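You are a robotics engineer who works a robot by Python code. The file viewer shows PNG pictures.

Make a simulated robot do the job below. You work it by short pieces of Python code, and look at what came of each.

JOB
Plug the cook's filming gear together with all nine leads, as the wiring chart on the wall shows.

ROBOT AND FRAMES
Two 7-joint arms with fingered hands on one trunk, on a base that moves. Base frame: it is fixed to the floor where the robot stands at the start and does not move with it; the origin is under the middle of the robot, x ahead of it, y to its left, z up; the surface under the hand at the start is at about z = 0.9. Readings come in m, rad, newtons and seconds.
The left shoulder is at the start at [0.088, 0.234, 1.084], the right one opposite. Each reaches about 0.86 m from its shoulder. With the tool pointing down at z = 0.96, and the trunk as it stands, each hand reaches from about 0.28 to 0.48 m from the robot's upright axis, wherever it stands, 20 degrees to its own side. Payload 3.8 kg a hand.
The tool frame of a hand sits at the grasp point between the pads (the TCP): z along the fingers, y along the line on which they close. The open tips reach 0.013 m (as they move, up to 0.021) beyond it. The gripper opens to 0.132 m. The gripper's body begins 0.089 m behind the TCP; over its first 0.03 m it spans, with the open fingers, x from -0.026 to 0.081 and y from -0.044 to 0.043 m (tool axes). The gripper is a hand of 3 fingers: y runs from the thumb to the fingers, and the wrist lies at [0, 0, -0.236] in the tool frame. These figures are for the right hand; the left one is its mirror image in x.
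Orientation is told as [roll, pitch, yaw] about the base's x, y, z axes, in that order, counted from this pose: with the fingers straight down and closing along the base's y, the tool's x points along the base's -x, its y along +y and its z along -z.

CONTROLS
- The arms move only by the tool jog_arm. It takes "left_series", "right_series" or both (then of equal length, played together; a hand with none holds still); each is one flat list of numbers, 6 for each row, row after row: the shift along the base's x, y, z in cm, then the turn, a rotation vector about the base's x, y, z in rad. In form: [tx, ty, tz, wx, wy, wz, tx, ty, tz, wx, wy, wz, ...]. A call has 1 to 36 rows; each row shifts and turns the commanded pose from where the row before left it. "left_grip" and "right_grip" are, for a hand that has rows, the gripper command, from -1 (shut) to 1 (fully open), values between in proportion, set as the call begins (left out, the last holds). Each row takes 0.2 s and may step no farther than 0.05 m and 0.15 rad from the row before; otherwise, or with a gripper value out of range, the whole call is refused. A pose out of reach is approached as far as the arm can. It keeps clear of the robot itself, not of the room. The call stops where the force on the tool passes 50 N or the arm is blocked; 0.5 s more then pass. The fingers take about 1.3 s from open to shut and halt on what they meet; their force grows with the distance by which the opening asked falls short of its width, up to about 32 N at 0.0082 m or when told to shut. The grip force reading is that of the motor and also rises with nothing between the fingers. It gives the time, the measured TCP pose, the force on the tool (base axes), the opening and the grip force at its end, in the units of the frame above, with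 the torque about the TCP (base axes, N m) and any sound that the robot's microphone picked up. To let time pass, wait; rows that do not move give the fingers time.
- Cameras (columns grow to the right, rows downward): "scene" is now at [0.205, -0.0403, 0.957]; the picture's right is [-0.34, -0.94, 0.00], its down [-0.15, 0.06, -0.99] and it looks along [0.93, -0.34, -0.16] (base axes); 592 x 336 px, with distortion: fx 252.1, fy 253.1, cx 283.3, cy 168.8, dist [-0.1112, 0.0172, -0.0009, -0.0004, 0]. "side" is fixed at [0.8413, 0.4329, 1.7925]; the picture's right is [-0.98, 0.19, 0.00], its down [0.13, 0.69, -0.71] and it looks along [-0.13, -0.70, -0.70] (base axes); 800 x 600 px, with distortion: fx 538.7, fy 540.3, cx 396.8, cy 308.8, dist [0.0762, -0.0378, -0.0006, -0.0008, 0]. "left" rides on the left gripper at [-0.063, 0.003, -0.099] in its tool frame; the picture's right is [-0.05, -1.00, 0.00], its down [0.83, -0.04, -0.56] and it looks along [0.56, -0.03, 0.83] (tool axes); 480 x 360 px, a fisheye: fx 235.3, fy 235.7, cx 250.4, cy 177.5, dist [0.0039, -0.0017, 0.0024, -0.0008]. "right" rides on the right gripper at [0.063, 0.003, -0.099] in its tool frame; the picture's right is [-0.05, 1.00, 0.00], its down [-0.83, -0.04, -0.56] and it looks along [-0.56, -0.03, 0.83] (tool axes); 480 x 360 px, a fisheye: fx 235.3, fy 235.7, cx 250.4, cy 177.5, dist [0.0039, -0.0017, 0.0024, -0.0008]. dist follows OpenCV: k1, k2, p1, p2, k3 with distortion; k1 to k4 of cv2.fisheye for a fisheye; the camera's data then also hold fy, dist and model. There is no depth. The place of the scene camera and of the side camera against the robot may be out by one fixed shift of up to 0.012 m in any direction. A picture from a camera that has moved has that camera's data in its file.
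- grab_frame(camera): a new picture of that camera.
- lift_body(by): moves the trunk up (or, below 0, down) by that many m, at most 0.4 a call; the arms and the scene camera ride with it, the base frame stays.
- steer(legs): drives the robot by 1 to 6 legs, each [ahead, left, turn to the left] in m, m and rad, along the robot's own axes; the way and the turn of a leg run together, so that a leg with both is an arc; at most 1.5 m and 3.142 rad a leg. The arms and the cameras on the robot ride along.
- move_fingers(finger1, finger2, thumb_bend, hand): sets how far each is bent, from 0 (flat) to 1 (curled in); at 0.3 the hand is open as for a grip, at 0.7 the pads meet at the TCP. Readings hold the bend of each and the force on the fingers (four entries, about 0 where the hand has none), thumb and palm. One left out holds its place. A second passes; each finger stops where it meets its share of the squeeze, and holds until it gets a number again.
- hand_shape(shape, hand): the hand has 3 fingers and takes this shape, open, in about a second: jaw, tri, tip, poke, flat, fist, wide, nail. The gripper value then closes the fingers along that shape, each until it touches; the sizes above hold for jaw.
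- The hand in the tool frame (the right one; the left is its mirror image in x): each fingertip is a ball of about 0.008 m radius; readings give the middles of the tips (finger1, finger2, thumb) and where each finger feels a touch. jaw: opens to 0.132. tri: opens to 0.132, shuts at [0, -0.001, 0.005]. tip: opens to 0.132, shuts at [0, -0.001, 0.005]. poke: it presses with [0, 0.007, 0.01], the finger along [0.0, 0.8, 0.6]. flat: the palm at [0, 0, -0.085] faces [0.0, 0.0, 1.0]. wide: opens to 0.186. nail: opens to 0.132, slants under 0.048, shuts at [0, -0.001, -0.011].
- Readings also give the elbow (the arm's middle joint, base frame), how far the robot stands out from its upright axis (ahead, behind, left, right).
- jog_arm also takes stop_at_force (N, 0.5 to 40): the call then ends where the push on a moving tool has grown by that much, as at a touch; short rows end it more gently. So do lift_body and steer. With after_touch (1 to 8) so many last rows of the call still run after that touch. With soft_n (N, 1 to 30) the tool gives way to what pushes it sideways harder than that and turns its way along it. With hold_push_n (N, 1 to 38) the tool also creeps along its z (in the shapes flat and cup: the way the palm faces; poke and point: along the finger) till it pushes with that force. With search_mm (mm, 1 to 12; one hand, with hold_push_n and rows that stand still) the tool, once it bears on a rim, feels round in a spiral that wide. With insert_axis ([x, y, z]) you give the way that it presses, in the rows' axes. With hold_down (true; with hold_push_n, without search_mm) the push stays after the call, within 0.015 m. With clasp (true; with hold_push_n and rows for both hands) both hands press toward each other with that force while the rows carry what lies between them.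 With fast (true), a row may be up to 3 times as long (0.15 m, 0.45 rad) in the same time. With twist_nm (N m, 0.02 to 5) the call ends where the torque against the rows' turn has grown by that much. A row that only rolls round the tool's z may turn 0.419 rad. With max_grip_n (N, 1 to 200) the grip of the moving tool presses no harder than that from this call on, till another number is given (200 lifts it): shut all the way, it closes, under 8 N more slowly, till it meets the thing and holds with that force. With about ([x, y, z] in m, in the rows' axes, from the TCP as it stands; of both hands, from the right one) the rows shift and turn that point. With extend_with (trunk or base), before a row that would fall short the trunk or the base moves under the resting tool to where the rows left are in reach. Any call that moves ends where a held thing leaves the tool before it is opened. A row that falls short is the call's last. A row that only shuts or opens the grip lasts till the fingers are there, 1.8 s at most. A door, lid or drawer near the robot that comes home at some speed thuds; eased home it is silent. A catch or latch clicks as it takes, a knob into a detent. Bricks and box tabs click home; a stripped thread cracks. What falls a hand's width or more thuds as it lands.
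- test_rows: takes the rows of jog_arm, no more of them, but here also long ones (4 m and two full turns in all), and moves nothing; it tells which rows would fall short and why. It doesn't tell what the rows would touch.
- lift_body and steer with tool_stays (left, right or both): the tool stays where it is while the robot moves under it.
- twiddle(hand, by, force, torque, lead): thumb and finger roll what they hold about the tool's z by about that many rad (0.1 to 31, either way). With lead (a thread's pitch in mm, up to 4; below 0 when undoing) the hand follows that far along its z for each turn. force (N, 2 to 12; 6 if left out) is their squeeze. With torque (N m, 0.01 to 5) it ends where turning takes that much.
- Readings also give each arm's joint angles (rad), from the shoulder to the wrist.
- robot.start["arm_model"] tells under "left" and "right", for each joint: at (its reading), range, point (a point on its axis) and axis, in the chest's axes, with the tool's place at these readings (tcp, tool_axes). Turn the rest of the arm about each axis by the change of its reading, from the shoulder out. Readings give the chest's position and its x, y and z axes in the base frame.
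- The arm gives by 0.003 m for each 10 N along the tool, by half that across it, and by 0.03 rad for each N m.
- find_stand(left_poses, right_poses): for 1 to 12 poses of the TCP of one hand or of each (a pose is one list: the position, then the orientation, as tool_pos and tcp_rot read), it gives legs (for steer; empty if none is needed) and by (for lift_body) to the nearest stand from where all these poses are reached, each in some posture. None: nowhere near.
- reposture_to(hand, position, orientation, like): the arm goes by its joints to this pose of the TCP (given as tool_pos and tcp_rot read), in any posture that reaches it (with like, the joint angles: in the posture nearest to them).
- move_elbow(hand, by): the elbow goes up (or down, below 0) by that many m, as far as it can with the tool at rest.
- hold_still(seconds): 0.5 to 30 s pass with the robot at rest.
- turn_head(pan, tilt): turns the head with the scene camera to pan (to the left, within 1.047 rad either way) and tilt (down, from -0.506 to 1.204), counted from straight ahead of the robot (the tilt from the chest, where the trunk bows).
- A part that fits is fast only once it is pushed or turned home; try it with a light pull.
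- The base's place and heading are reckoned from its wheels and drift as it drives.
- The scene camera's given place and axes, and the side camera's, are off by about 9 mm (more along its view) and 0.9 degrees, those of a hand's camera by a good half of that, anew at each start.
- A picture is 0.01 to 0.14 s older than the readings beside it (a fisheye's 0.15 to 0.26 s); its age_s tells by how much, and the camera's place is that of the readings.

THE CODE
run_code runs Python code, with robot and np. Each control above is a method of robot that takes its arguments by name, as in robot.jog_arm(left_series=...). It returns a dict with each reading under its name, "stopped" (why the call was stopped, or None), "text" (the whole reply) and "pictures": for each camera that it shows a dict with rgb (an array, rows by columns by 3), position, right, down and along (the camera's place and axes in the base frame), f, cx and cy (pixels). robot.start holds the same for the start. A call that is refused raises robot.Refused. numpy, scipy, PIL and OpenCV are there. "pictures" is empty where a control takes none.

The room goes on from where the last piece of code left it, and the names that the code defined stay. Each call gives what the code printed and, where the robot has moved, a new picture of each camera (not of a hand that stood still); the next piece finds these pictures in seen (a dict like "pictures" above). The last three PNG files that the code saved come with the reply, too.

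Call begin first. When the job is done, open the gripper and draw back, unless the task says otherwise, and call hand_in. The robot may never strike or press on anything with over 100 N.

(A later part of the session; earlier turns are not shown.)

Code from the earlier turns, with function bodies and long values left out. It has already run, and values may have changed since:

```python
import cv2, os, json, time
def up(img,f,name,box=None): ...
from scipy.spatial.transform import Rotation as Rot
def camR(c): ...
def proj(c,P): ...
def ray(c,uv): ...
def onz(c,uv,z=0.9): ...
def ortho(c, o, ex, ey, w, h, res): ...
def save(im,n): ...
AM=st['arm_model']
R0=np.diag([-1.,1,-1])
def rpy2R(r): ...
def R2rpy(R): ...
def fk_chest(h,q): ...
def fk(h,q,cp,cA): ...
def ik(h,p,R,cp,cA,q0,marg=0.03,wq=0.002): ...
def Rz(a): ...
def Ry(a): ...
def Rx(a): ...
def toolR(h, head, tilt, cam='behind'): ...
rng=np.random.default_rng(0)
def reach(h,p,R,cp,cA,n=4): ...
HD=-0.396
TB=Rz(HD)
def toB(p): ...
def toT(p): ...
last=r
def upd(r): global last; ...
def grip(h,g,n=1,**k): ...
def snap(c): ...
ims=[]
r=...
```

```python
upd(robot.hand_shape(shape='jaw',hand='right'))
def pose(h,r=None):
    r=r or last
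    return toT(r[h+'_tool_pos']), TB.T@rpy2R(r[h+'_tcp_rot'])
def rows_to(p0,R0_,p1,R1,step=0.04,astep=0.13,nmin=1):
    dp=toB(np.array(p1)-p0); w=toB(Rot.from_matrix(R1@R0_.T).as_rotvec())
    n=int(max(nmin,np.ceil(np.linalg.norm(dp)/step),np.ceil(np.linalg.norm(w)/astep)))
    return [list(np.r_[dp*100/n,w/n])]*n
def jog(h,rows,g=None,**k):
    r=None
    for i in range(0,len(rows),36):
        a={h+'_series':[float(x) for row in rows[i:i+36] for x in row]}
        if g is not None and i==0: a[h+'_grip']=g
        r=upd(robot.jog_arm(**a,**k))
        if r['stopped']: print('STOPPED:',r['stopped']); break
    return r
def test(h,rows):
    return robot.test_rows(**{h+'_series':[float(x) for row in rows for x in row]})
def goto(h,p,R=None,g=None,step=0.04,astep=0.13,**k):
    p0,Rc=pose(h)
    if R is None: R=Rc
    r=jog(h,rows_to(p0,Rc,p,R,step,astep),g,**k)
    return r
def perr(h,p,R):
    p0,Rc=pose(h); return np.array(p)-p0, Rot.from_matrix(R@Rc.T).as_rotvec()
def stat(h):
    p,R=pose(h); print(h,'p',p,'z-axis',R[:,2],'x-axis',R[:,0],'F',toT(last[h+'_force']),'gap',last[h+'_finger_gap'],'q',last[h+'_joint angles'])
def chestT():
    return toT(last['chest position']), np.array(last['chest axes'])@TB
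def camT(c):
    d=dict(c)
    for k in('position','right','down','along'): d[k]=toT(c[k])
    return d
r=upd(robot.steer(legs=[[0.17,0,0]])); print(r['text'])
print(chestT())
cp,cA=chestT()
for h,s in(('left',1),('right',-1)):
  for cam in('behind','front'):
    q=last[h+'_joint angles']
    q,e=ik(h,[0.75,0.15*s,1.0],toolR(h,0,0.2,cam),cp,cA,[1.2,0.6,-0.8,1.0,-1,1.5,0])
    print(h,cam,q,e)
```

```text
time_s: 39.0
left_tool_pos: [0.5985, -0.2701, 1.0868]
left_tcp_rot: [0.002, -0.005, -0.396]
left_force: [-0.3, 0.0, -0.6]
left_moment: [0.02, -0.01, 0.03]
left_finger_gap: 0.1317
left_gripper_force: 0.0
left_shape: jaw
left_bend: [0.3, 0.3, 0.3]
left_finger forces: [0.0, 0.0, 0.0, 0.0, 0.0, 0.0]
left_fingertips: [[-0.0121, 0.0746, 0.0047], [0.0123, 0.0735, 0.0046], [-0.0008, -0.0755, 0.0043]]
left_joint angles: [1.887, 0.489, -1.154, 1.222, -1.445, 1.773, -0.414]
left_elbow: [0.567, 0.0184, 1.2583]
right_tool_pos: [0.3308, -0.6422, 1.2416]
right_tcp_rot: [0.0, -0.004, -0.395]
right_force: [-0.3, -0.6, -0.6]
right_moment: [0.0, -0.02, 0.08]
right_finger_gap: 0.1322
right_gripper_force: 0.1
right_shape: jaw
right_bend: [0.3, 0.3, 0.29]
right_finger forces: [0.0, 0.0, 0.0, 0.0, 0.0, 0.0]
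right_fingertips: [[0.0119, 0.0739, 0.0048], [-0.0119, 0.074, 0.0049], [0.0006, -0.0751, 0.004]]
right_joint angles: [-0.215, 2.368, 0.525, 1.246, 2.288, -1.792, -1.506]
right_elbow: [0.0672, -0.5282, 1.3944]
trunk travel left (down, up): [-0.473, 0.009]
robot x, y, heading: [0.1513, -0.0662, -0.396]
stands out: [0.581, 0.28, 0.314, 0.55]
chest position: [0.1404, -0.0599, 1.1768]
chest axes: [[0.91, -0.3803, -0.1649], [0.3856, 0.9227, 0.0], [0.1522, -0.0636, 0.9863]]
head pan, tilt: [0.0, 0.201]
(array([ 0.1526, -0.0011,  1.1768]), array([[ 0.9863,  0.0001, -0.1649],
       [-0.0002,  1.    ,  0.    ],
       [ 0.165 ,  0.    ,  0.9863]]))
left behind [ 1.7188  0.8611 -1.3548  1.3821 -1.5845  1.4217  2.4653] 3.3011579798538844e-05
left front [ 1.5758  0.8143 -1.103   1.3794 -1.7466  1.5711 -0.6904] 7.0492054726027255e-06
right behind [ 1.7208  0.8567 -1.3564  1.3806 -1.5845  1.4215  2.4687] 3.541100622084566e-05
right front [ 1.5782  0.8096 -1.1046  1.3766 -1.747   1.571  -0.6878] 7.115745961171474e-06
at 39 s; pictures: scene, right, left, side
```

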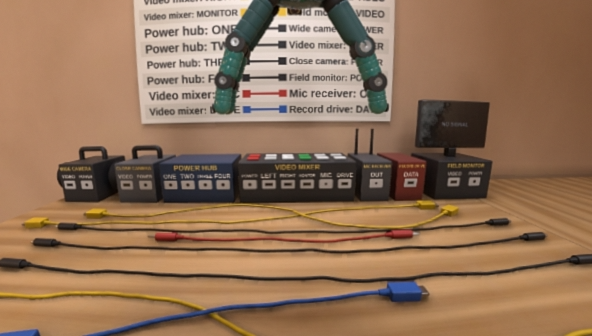

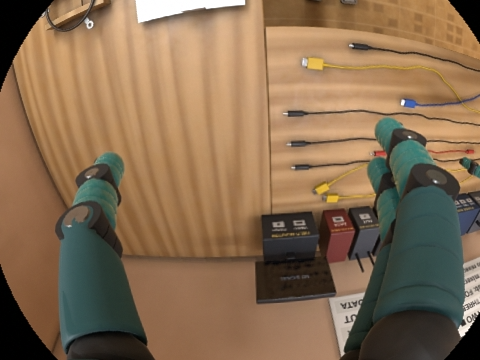

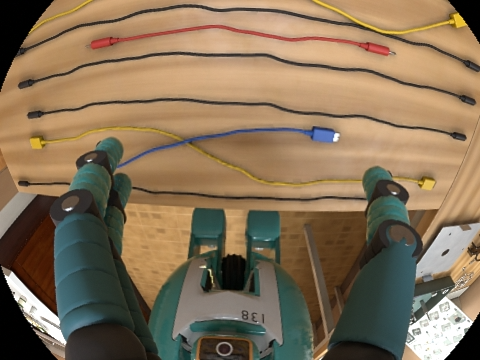

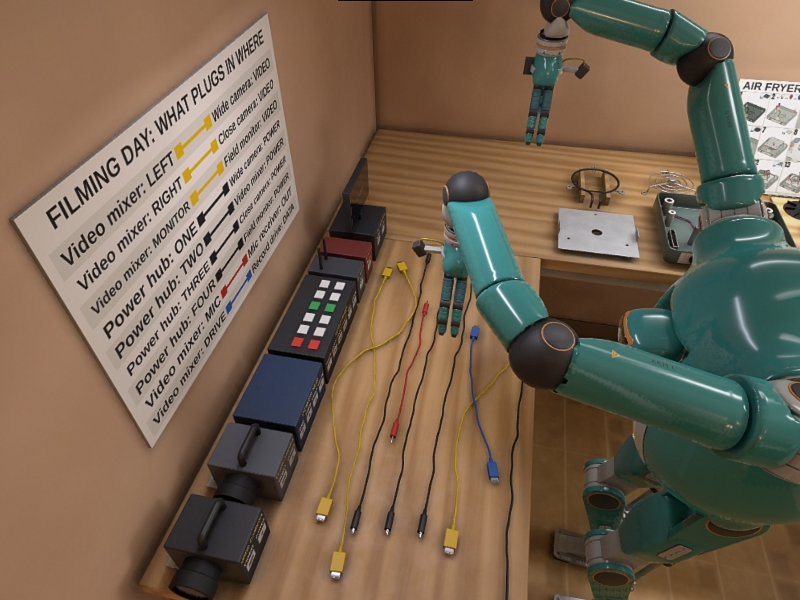

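```python
def repost(h,p,R,like=None):
    a=dict(hand=h,position=[float(x) for x in toB(p)],orientation=[float(x) for x in R2rpy(TB@R)])
    if like is not None: a['like']=[float(x) for x in like]
    return upd(robot.reposture_to(**a))
for h,s in(('left',1),('right',-1)):
    p=[0.64,0.25*s,1.12]; R=toolR(h,0,0.35)
    q,e=ik(h,p,R,cp,cA,[1.4,0.9,-1.0,1.4,1.56,-1.42,-0.68]); print(q,e)
    try:
        r=repost(h,p,R,q); print(r['stopped']); stat(h)
    except robot.Refused as ex: print(ex)
```

```text
[ 1.5726  1.3322 -0.8996  1.9627  1.5737 -1.6601 -0.5711] 8.650003907579352e-07
None
left p [0.6394 0.251  1.1193] z-axis [ 0.3429 -0.0022 -0.9394] x-axis [ 0.9394 -0.0006  0.3429] F [-0.3154 -0.0235 -0.7   ] gap 0.1317 q [1.557, 1.326, -0.871, 1.963, 1.569, -1.677, -0.572]
[ 1.5748  1.3271 -0.9011  1.9638  1.5722 -1.6617 -0.5653] 8.519764828768468e-07
None
right p [ 0.64   -0.2506  1.1197] z-axis [ 0.3438  0.001  -0.939 ] x-axis [-0.939   0.     -0.3438] F [-0.2533 -0.4311 -0.2   ] gap 0.1322 q [1.534, 1.311, -0.855, 1.962, 1.557, -1.682, -0.569]
at 48 s; pictures: scene, right, left, side
```

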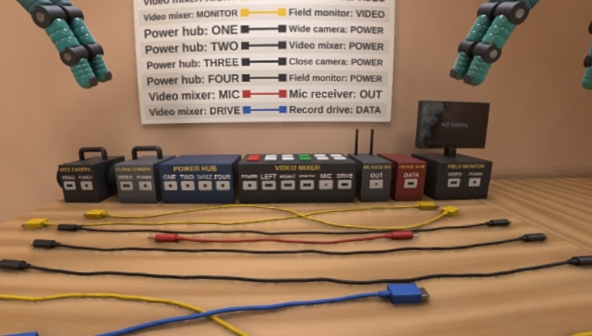

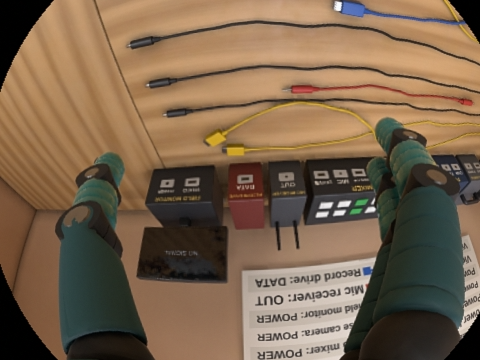

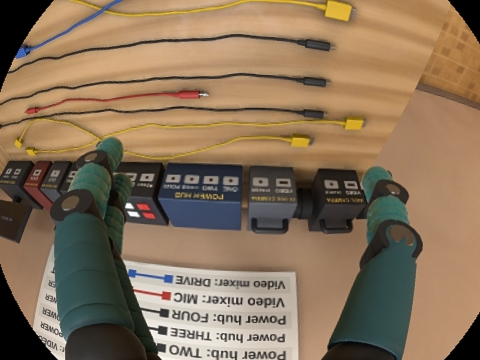

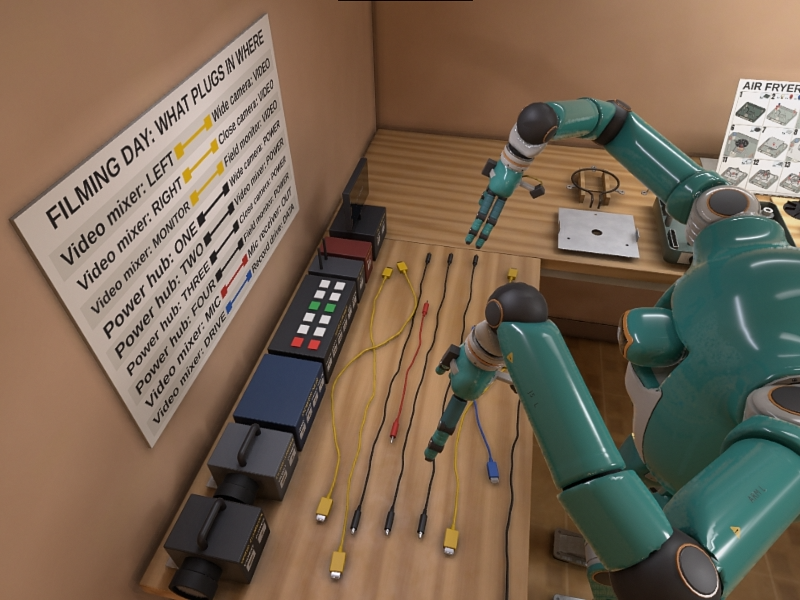

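```python
r=upd(robot.steer(legs=[[0.06,0,0]])); print(r['stopped'],toT(list(r['robot x, y, heading'][:2])+[0]),r['robot x, y, heading'][2])
shots=[]
def shot(h,tag='',wait=0.5):
    r=upd(robot.hold_still(seconds=wait))
    c=camT(snap(h)); p,R=pose(h)
    c['tcp']=p; c['R']=R; c['h']=h; c['tag']=tag; c['q']=np.array(last[h+'_joint angles']); shots.append(c)
    return c
def rot180(im): return np.ascontiguousarray(im[::-1,::-1])
ims=[]
for v in (0.42,0.29,0.16):
    goto('left',[0.82,v,0.98],toolR('left',0,0.5)); stat('left')
    c=shot('left','sock'); ims.append(cv2.resize(rot180(c['rgb'])[60:260,90:370],None,fx=4,fy=4,interpolation=cv2.INTER_CUBIC))
for i,im in enumerate(ims): save(im,'abc'[i]+'.png')
```

```text
None [ 0.2229 -0.0017  0.    ] -0.396
left p [0.821  0.417  0.9784] z-axis [ 0.4777 -0.0042 -0.8785] x-axis [ 0.8785 -0.0023  0.4777] F [-0.0235  0.3154  0.3   ] gap 0.1317 q [1.157, 1.358, -0.913, 1.515, 1.358, -1.133, -1.114]
left p [0.8204 0.2923 0.9799] z-axis [ 0.4794  0.0077 -0.8776] x-axis [ 0.8776 -0.0005  0.4794] F [-0.515  -0.3237  0.9   ] gap 0.1317 q [1.276, 1.178, -0.983, 1.681, 1.171, -1.274, -0.759]
left p [0.821  0.16   0.9798] z-axis [ 0.4759  0.0006 -0.8795] x-axis [0.8795 0.0048 0.4759] F [0.2299 0.7464 0.4   ] gap 0.1317 q [1.41, 0.899, -1.056, 1.662, 1.061, -1.41, -0.517]
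at 56 s; pictures: scene, right, left, side, a.png, b.png, c.png
```

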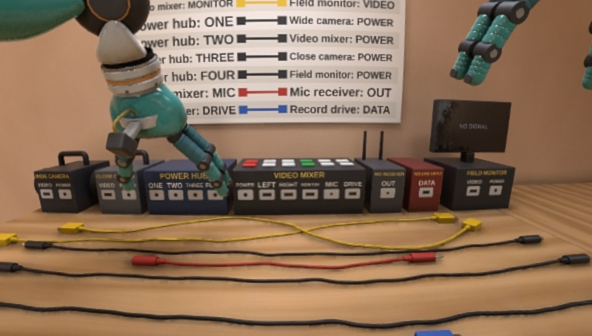

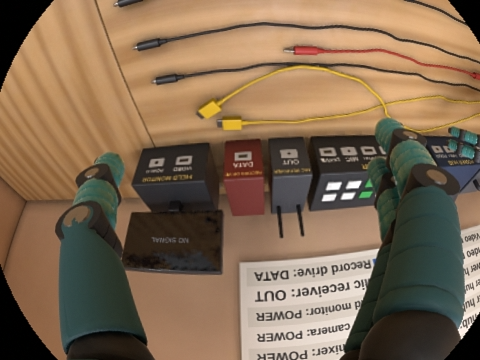

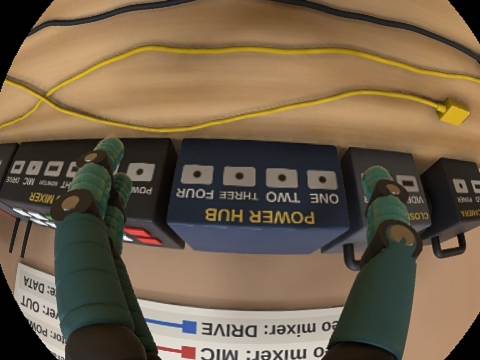

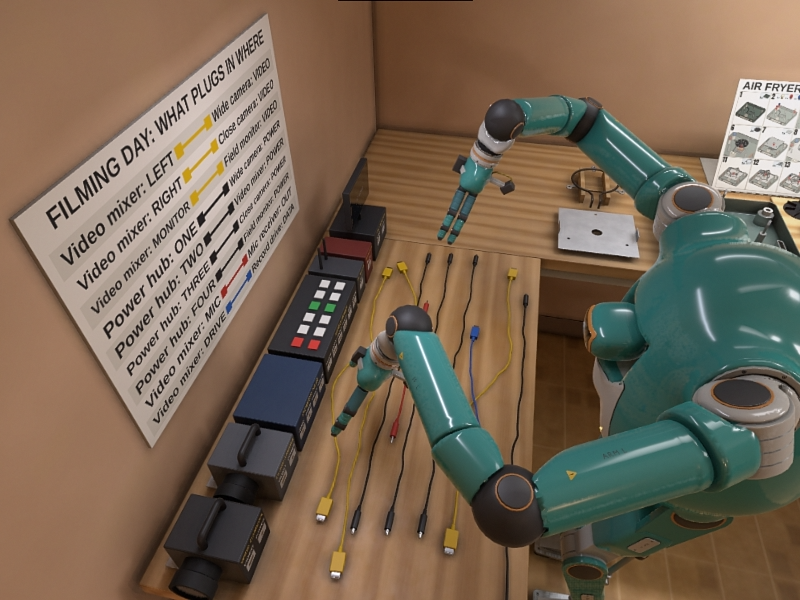

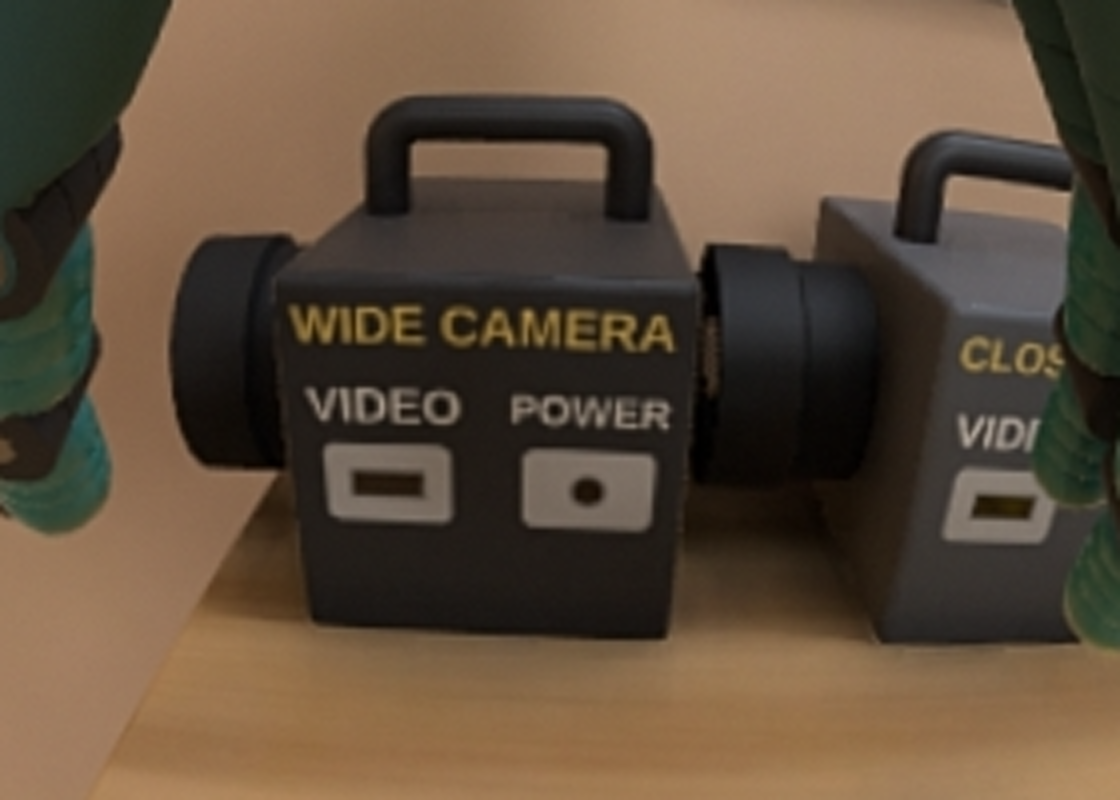

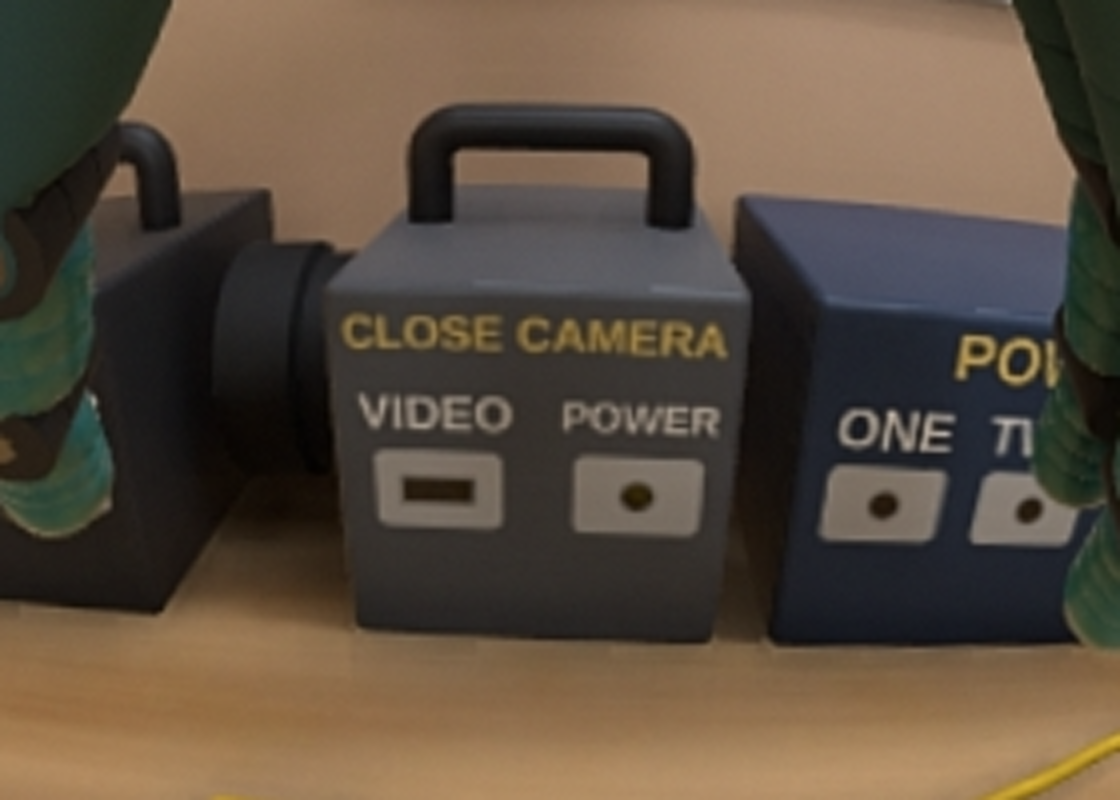

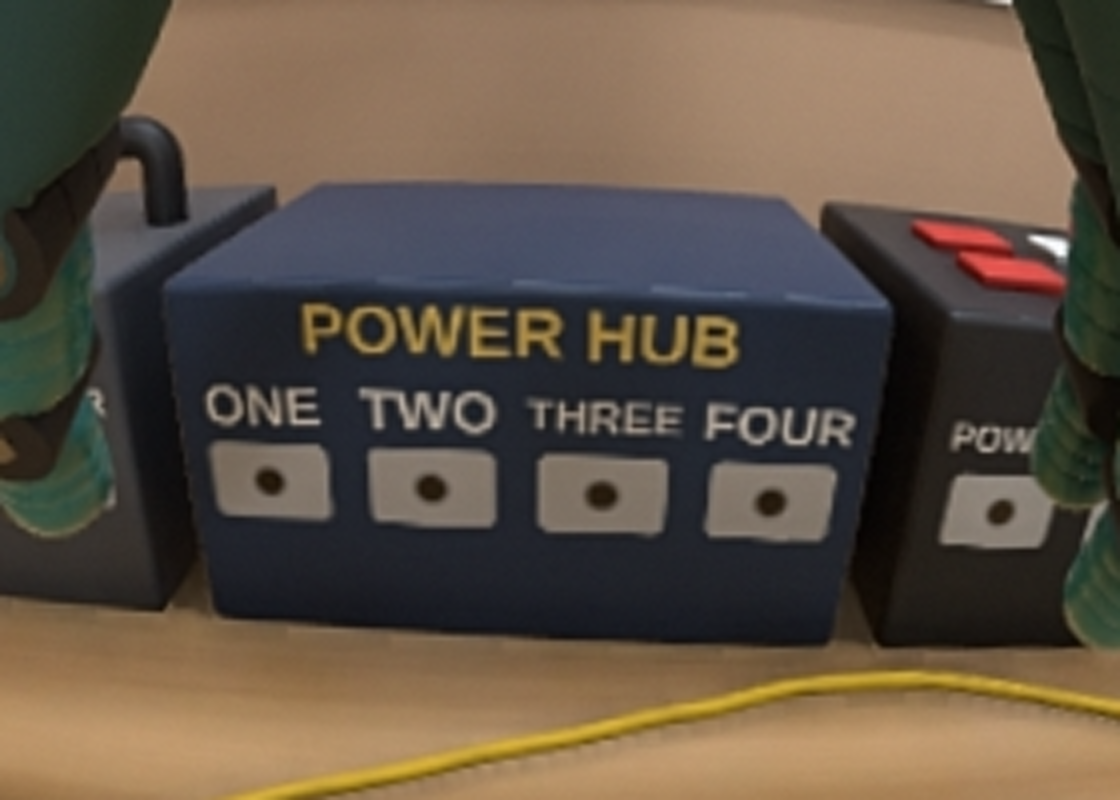

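```python
def view(h,p,head,tilt,roll=0,tag='sock'):
    R=Rz(head)@Rx(roll)@toolR(h,0,tilt)
    goto(h,p,R); c=shot(h,tag); e=perr(h,p,R); print(h,p,e[0]*1000,e[1]); return c
view('left',[0.83,0.02,0.98],0,0.5)
view('left',[0.84,-0.04,0.97],0,0.3)
view('left',[0.80,0.05,0.97],-0.5,0.6)
view('left',[0.84,0.12,0.96],0,0.15)
view('left',[0.82,0.16,0.97],0.4,0.4)
view('left',[0.80,0.2,0.99],0,0.7,0.3)
view('left',[0.84,0.28,0.96],0,0.2)
view('left',[0.82,0.30,0.99],-0.4,0.4,-0.2)
view('left',[0.84,0.38,0.96],0.3,0.5)
view('left',[0.84,0.42,0.96],0,0.3)
view('left',[0.72,0.3,1.05],0,0.4)
for c in shots:
    print(c['R'].T@(c['position']-c['tcp']), c['R'].T@c['along'], c['R'].T@c['right'])
save(np.vstack([np.hstack([rot180(c['rgb']) for c in shots[i:i+4]]) for i in (2,6,10)]),'a.png')
```

```text
left [0.83, 0.02, 0.98] [ 3.9133 -4.2217 -2.5   ] [-0.0009  0.004   0.0031]
left [0.84, -0.04, 0.97] [ 0.6987 -1.2454 -0.9   ] [0.001  0.004  0.0019]
left [0.8, 0.05, 0.97] [-1.3266  1.5543  0.3   ] [-0.001  -0.0018 -0.0064]
left [0.84, 0.12, 0.96] [-0.8792  0.4988  2.7   ] [ 0.002  -0.002   0.0049]
left [0.82, 0.16, 0.97] [ 1.2695  0.2255 -1.5   ] [ 0.0076  0.0011 -0.0035]
left [0.8, 0.2, 0.99] [-0.9447  1.0547  1.1   ] [-0.0043  0.0011 -0.0009]
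left [0.84, 0.28, 0.96] [ 0.0068  0.2382 -0.9   ] [-0.0029  0.003   0.001 ]
left [0.82, 0.3, 0.99] [-1.9677 -0.84   -0.3   ] [-0.0001  0.0015 -0.0038]
left [0.84, 0.38, 0.96] [2.9509 0.1263 0.7   ] [-0.0014 -0.0046  0.0052]
left [0.84, 0.42, 0.96] [-0.3166  0.4992  0.1   ] [ 0.0038  0.005  -0.0022]
left [0.72, 0.3, 1.05] [-0.5474  1.5672 -2.    ] [-0.     -0.005   0.0036]
[-0.0639  0.0027 -0.0991] [ 0.5536 -0.0283  0.8323] [-0.0505 -0.9987 -0.0004]
[-0.0634  0.0032 -0.0985] [ 0.5548 -0.0306  0.8314] [-0.0536 -0.9986 -0.0009]
[-0.0639  0.003  -0.0996] [ 0.5564 -0.0285  0.8305] [-0.0502 -0.9987 -0.0006]
[-0.0632  0.0037 -0.0996] [ 0.5542 -0.0258  0.832 ] [-0.0506 -0.9987  0.0029]
[-0.0625  0.0045 -0.0983] [ 0.5546 -0.0282  0.8317] [-0.0514 -0.9987  0.0004]
[-0.0622  0.0042 -0.0989] [ 0.5533 -0.0298  0.8324] [-0.0514 -0.9987 -0.0015]
[-0.065   0.0028 -0.0987] [ 0.5543 -0.0274  0.8319] [-0.0517 -0.9986  0.0014]
[-0.0629  0.0046 -0.0998] [ 0.5544 -0.0286  0.8318] [-0.0513 -0.9988 -0.0001]
[-0.0628  0.0042 -0.0994] [ 0.5543 -0.0285  0.8318] [-0.0524 -0.9986  0.0006]
[-0.0624  0.0031 -0.0978] [ 0.553  -0.0279  0.8328] [-0.0511 -0.9987  0.0005]
[-0.0635  0.0055 -0.0999] [ 0.5542 -0.0265  0.832 ] [-0.0498 -0.9987  0.0013]
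[-0.0631  0.003  -0.0988] [ 0.5566 -0.0287  0.8303] [-0.0525 -0.9986  0.0006]
[-0.0638  0.0037 -0.0996] [ 0.5531 -0.028   0.8327] [-0.0531 -0.9986  0.0018]
[-0.0645  0.0027 -0.0994] [ 0.5542 -0.0282  0.8319] [-0.0533 -0.9986  0.0015]
at 76 s; pictures: scene, left, side, a.png
```

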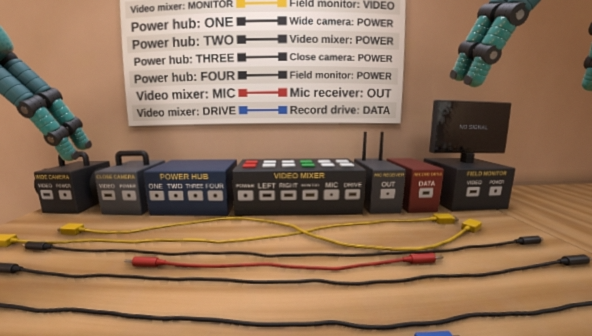

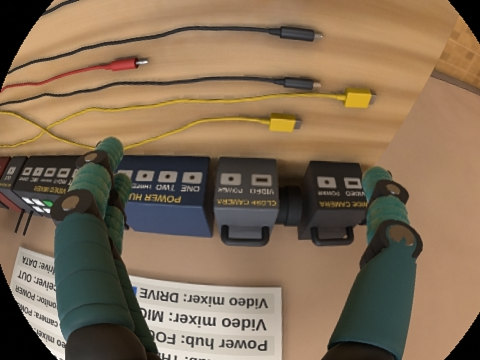

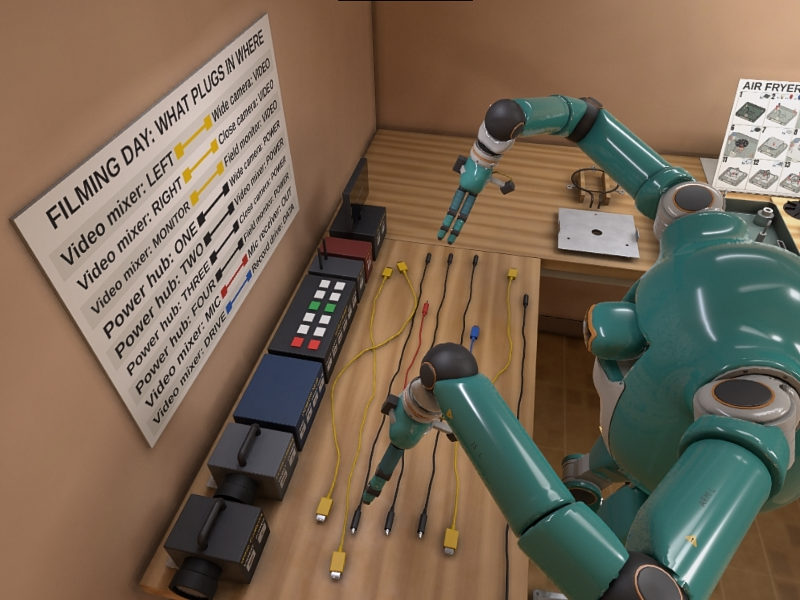

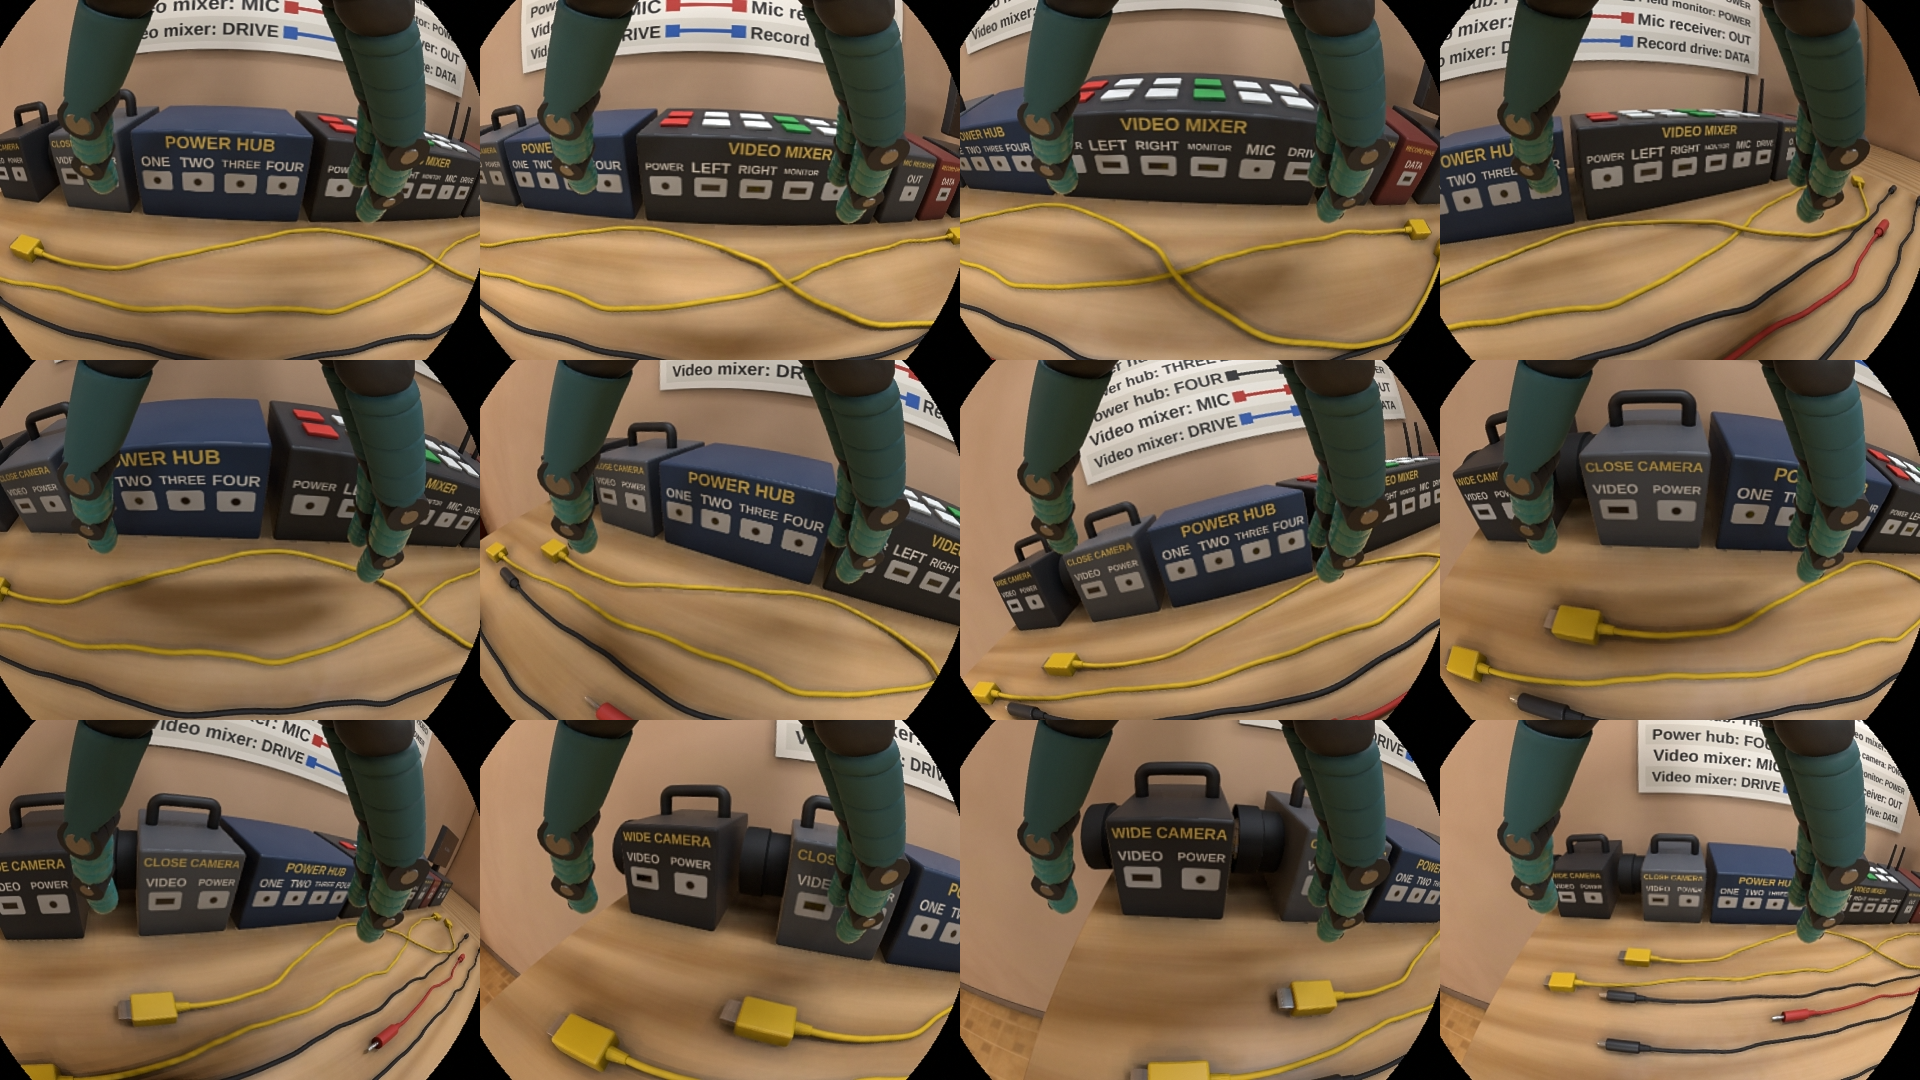

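```python
goto('left',[0.66,0.40,1.10],toolR('left',0,0.3))
n0=len(shots)
view('right',[0.80,-0.27,1.0],0,0.5)
view('right',[0.83,-0.41,0.96],0,0.4)
view('right',[0.82,-0.36,0.97],-0.4,0.6)
view('right',[0.84,-0.28,0.96],0,0.15)
view('right',[0.82,-0.25,0.98],0.4,0.4,0.2)
view('right',[0.80,-0.2,0.99],0,0.7,-0.3)
view('right',[0.84,-0.13,0.96],0,0.2)
view('right',[0.82,-0.1,0.97],-0.4,0.4,0.2)
view('right',[0.84,-0.03,0.96],0,0.5)
view('right',[0.83,0.04,0.97],0.4,0.4)
view('right',[0.83,0.12,0.97],0.2,0.4)
view('right',[0.72,-0.2,1.05],0,0.4)
save(np.vstack([np.hstack([rot180(c['rgb']) for c in shots[n0+i:n0+i+4]]) for i in (0,4,8)]),'a.png')
```

```text
right [0.8, -0.27, 1.0] [-2.0656  0.1229  1.2   ] [-0.0018 -0.003   0.001 ]
right [0.83, -0.41, 0.96] [1.8637 1.2915 1.3   ] [ 0.0046  0.006  -0.001 ]
right [0.82, -0.36, 0.97] [-2.2729 -1.1015 -4.6   ] [-0.005  -0.0011  0.0032]
right [0.84, -0.28, 0.96] [ 0.4564 -2.6762  1.6   ] [-0.002  -0.001  -0.0043]
right [0.82, -0.25, 0.98] [0.1943 2.4091 0.4   ] [ 0.0036  0.0027 -0.    ]
right [0.8, -0.2, 0.99] [-0.5316 -2.5061 -1.6   ] [ 0.0007 -0.0039  0.0008]
right [0.84, -0.13, 0.96] [-0.4126  0.8534  1.7   ] [-0.002   0.006   0.0016]
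right [0.82, -0.1, 0.97] [-0.8364 -0.4153 -0.3   ] [-0.0016 -0.0043  0.0014]
right [0.84, -0.03, 0.96] [ 3.6235  0.9813 -1.2   ] [-0.0026 -0.     -0.0044]
right [0.83, 0.04, 0.97] [-2.2358 -0.883   0.8   ] [-0.0012  0.0006  0.0056]
right [0.83, 0.12, 0.97] [-1.0881  1.4491 -3.1   ] [ 0.0034  0.0017 -0.0064]
right [0.72, -0.2, 1.05] [2.7037 0.1023 1.7   ] [-0.0018  0.002   0.0002]
at 100 s; pictures: scene, right, left, side, a.png
```

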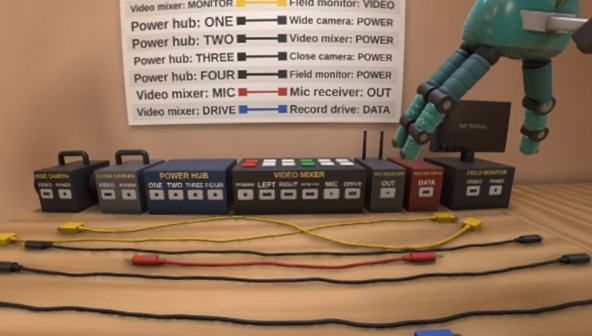

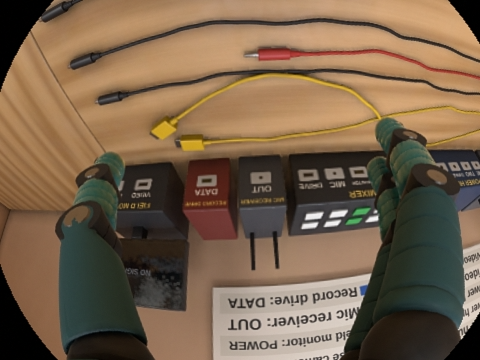

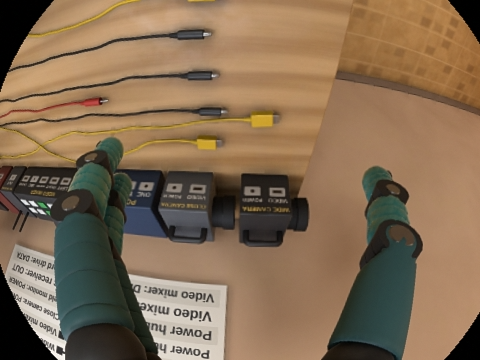

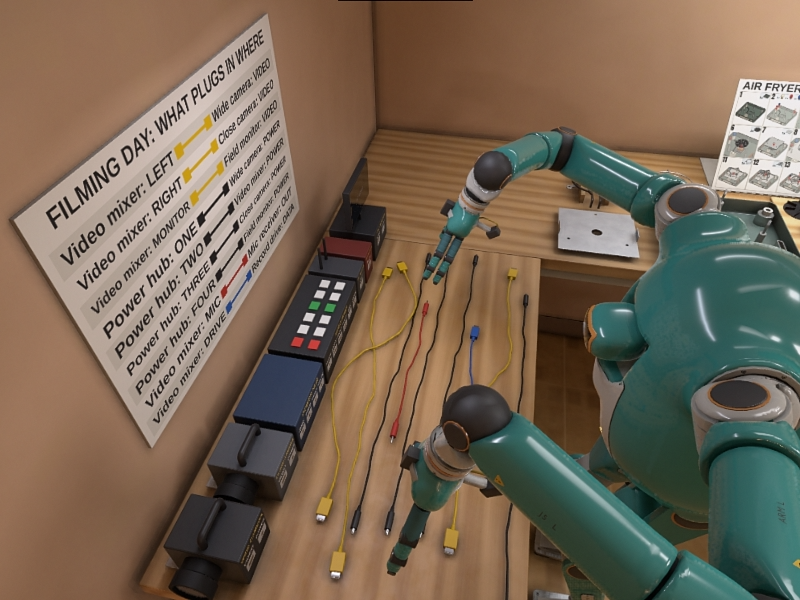

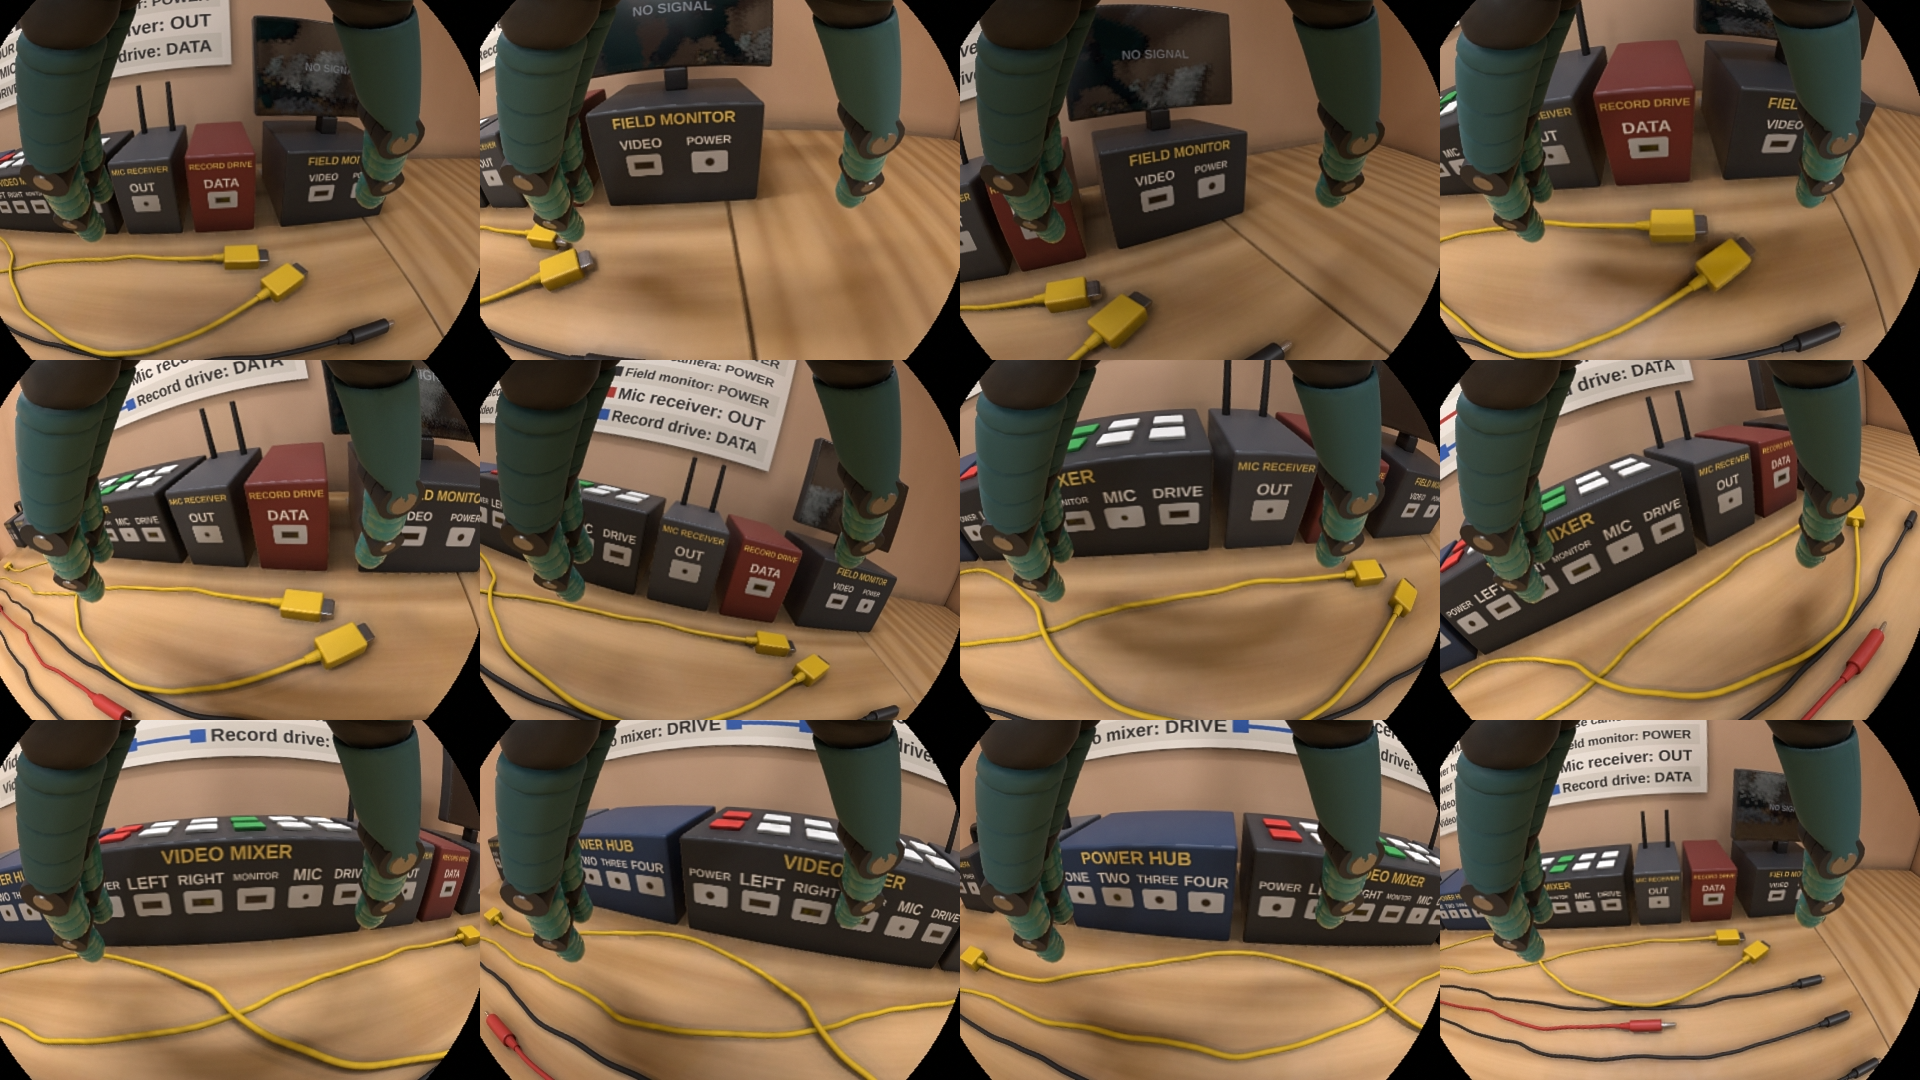

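```python
from scipy import ndimage as ndi
def onplane(c,uv,ax,val):
    v=ray(c,uv); t=(val-c['position'][ax])/v[:,ax]
    return c['position']+v*t[:,None]
def find_holes(c,K=4):
    im=cv2.resize(c['rgb'],None,fx=K,fy=K,interpolation=cv2.INTER_CUBIC).astype(np.float32)
    b=im[...,2]*0.6+im[...,1]*0.4
    mx=im.max(2); mn=im.min(2)
    out=[]
    loc=ndi.maximum_filter(ndi.uniform_filter(b,K*2),K*15)
    m=(b>0.68*loc)&(b>70)&((mx-mn)/(mx+1)<0.3)
    lab,n=ndi.label(m)
    for i,sl in enumerate(ndi.find_objects(lab)):
        sub=lab[sl]==i+1
        A=sub.sum()
        if A<90*K*K or A>1800*K*K: continue
        fill=ndi.binary_fill_holes(sub); hole=fill&~sub
        hl,hn=ndi.label(hole)
        if hn==0: continue
        sz=ndi.sum(hole,hl,range(1,hn+1)); k=np.argmax(sz)+1
        if sz[k-1]<2*K*K: continue
        cnt=cv2.findContours(fill.astype(np.uint8),cv2.RETR_EXTERNAL,cv2.CHAIN_APPROX_NONE)[0][0]
        if fill.sum()/cv2.contourArea(cv2.convexHull(cnt))<0.96: continue
        hy,hx=ndi.center_of_mass(hl==k); py,px=ndi.center_of_mass(fill)
        if np.hypot(hx-px,hy-py)>1.6*K: continue
        f=lambda x,y:np.array([(x+sl[1].start+0.5)/K-0.5,(y+sl[0].start+0.5)/K-0.5])
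        out.append(dict(uv=f(hx,hy),pl=f(px,py),A=fill.sum()/K/K,ha=sz[k-1]/K/K))
    return out
for i,c in enumerate(shots):
    c['holes']=find_holes(c)
    if c['holes']:
        P=onplane(c,[d['uv'] for d in c['holes']],0,0.892)
        print(i,c['h'],sorted([(round(p[1],3),round(p[2],3)) for p in P.tolist()],reverse=True))
```

```text
0 left [(0.455, 0.942), (0.413, 0.942), (0.319, 0.942), (0.223, 0.943), (0.187, 0.943), (0.151, 0.943), (0.116, 0.943)]
1 left [(0.457, 0.942), (0.321, 0.943), (0.279, 0.943), (0.225, 0.943), (0.065, 0.944), (0.028, 0.945), (-0.009, 0.945)]
2 left [(0.415, 0.943), (0.321, 0.944), (0.224, 0.944), (0.188, 0.944), (0.152, 0.944), (0.116, 0.945), (0.062, 0.945), (-0.05, 0.945), (-0.088, 0.945), (-0.125, 0.945)]
3 left [(0.277, 0.945), (0.223, 0.945), (0.187, 0.945), (0.115, 0.945), (0.062, 0.946), (0.024, 0.946), (-0.014, 0.946), (-0.051, 0.946), (-0.189, 0.947), (-0.261, 0.947)]
4 left [(0.185, 0.944), (0.148, 0.944), (0.022, 0.945), (-0.015, 0.946), (-0.052, 0.946), (-0.089, 0.946), (-0.259, 0.948)]
5 left [(0.188, 0.944), (0.152, 0.944), (0.061, 0.944), (0.024, 0.944), (-0.014, 0.945), (-0.052, 0.945), (-0.09, 0.945), (-0.127, 0.945)]
6 left [(0.322, 0.942), (0.28, 0.942), (0.189, 0.943), (0.153, 0.943), (0.117, 0.944), (0.064, 0.944), (-0.085, 0.945), (-0.121, 0.946)]
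7 left [(0.319, 0.944), (0.277, 0.944), (0.223, 0.944), (0.187, 0.945), (0.152, 0.945), (0.116, 0.945), (0.026, 0.946), (-0.011, 0.946)]
8 left [(0.456, 0.941), (0.413, 0.942), (0.319, 0.942), (0.276, 0.942), (0.222, 0.943), (0.186, 0.943), (0.15, 0.943), (0.114, 0.943), (-0.052, 0.944), (-0.09, 0.944)]
9 left [(0.455, 0.942), (0.319, 0.943), (0.277, 0.943), (0.223, 0.944), (0.065, 0.945), (0.028, 0.945)]
10 left [(0.456, 0.943), (0.413, 0.943), (0.319, 0.944), (0.276, 0.944), (0.222, 0.944), (0.186, 0.944), (0.15, 0.945), (0.114, 0.945)]
11 left [(0.457, 0.943), (0.415, 0.943), (0.321, 0.944), (0.225, 0.944)]
12 left [(0.456, 0.942), (0.413, 0.942), (0.223, 0.944), (0.187, 0.944), (0.152, 0.944)]
13 left [(0.456, 0.941), (0.413, 0.941), (0.319, 0.942), (0.277, 0.942), (0.223, 0.943), (0.187, 0.943), (0.151, 0.944)]
14 right [(-0.002, 0.936), (-0.042, 0.936), (-0.19, 0.938), (-0.266, 0.939), (-0.366, 0.94)]
15 right [(-0.182, 0.937), (-0.362, 0.94), (-0.413, 0.94)]
16 right [(-0.362, 0.937), (-0.414, 0.938)]
17 right [(-0.265, 0.94), (-0.365, 0.942)]
18 right [(-0.086, 0.937), (-0.126, 0.937), (-0.193, 0.938), (-0.269, 0.939), (-0.419, 0.942)]
19 right [(-0.127, 0.935), (-0.195, 0.936), (-0.271, 0.936), (-0.371, 0.937), (-0.422, 0.938)]
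20 right [(-0.087, 0.937), (-0.127, 0.938), (-0.195, 0.939), (-0.372, 0.942), (-0.422, 0.943)]
21 right [(0.075, 0.936), (0.035, 0.936), (-0.045, 0.937), (-0.085, 0.938), (-0.125, 0.938), (-0.192, 0.939), (-0.268, 0.94)]
22 right [(0.204, 0.934), (0.165, 0.934), (0.028, 0.936), (-0.012, 0.937), (-0.052, 0.937), (-0.092, 0.938), (-0.132, 0.938), (-0.275, 0.94)]
23 right [(0.158, 0.936), (0.119, 0.937), (0.062, 0.937), (0.022, 0.938), (-0.018, 0.938), (-0.097, 0.939), (-0.136, 0.94)]
24 right [(0.231, 0.933), (0.193, 0.934), (0.154, 0.935), (0.116, 0.935), (0.059, 0.936), (-0.06, 0.937), (-0.099, 0.938)]
25 right [(-0.046, 0.936), (-0.085, 0.936), (-0.125, 0.937), (-0.192, 0.938), (-0.267, 0.939), (-0.367, 0.941)]
at 100 s; pictures: none, as the robot has not moved
```

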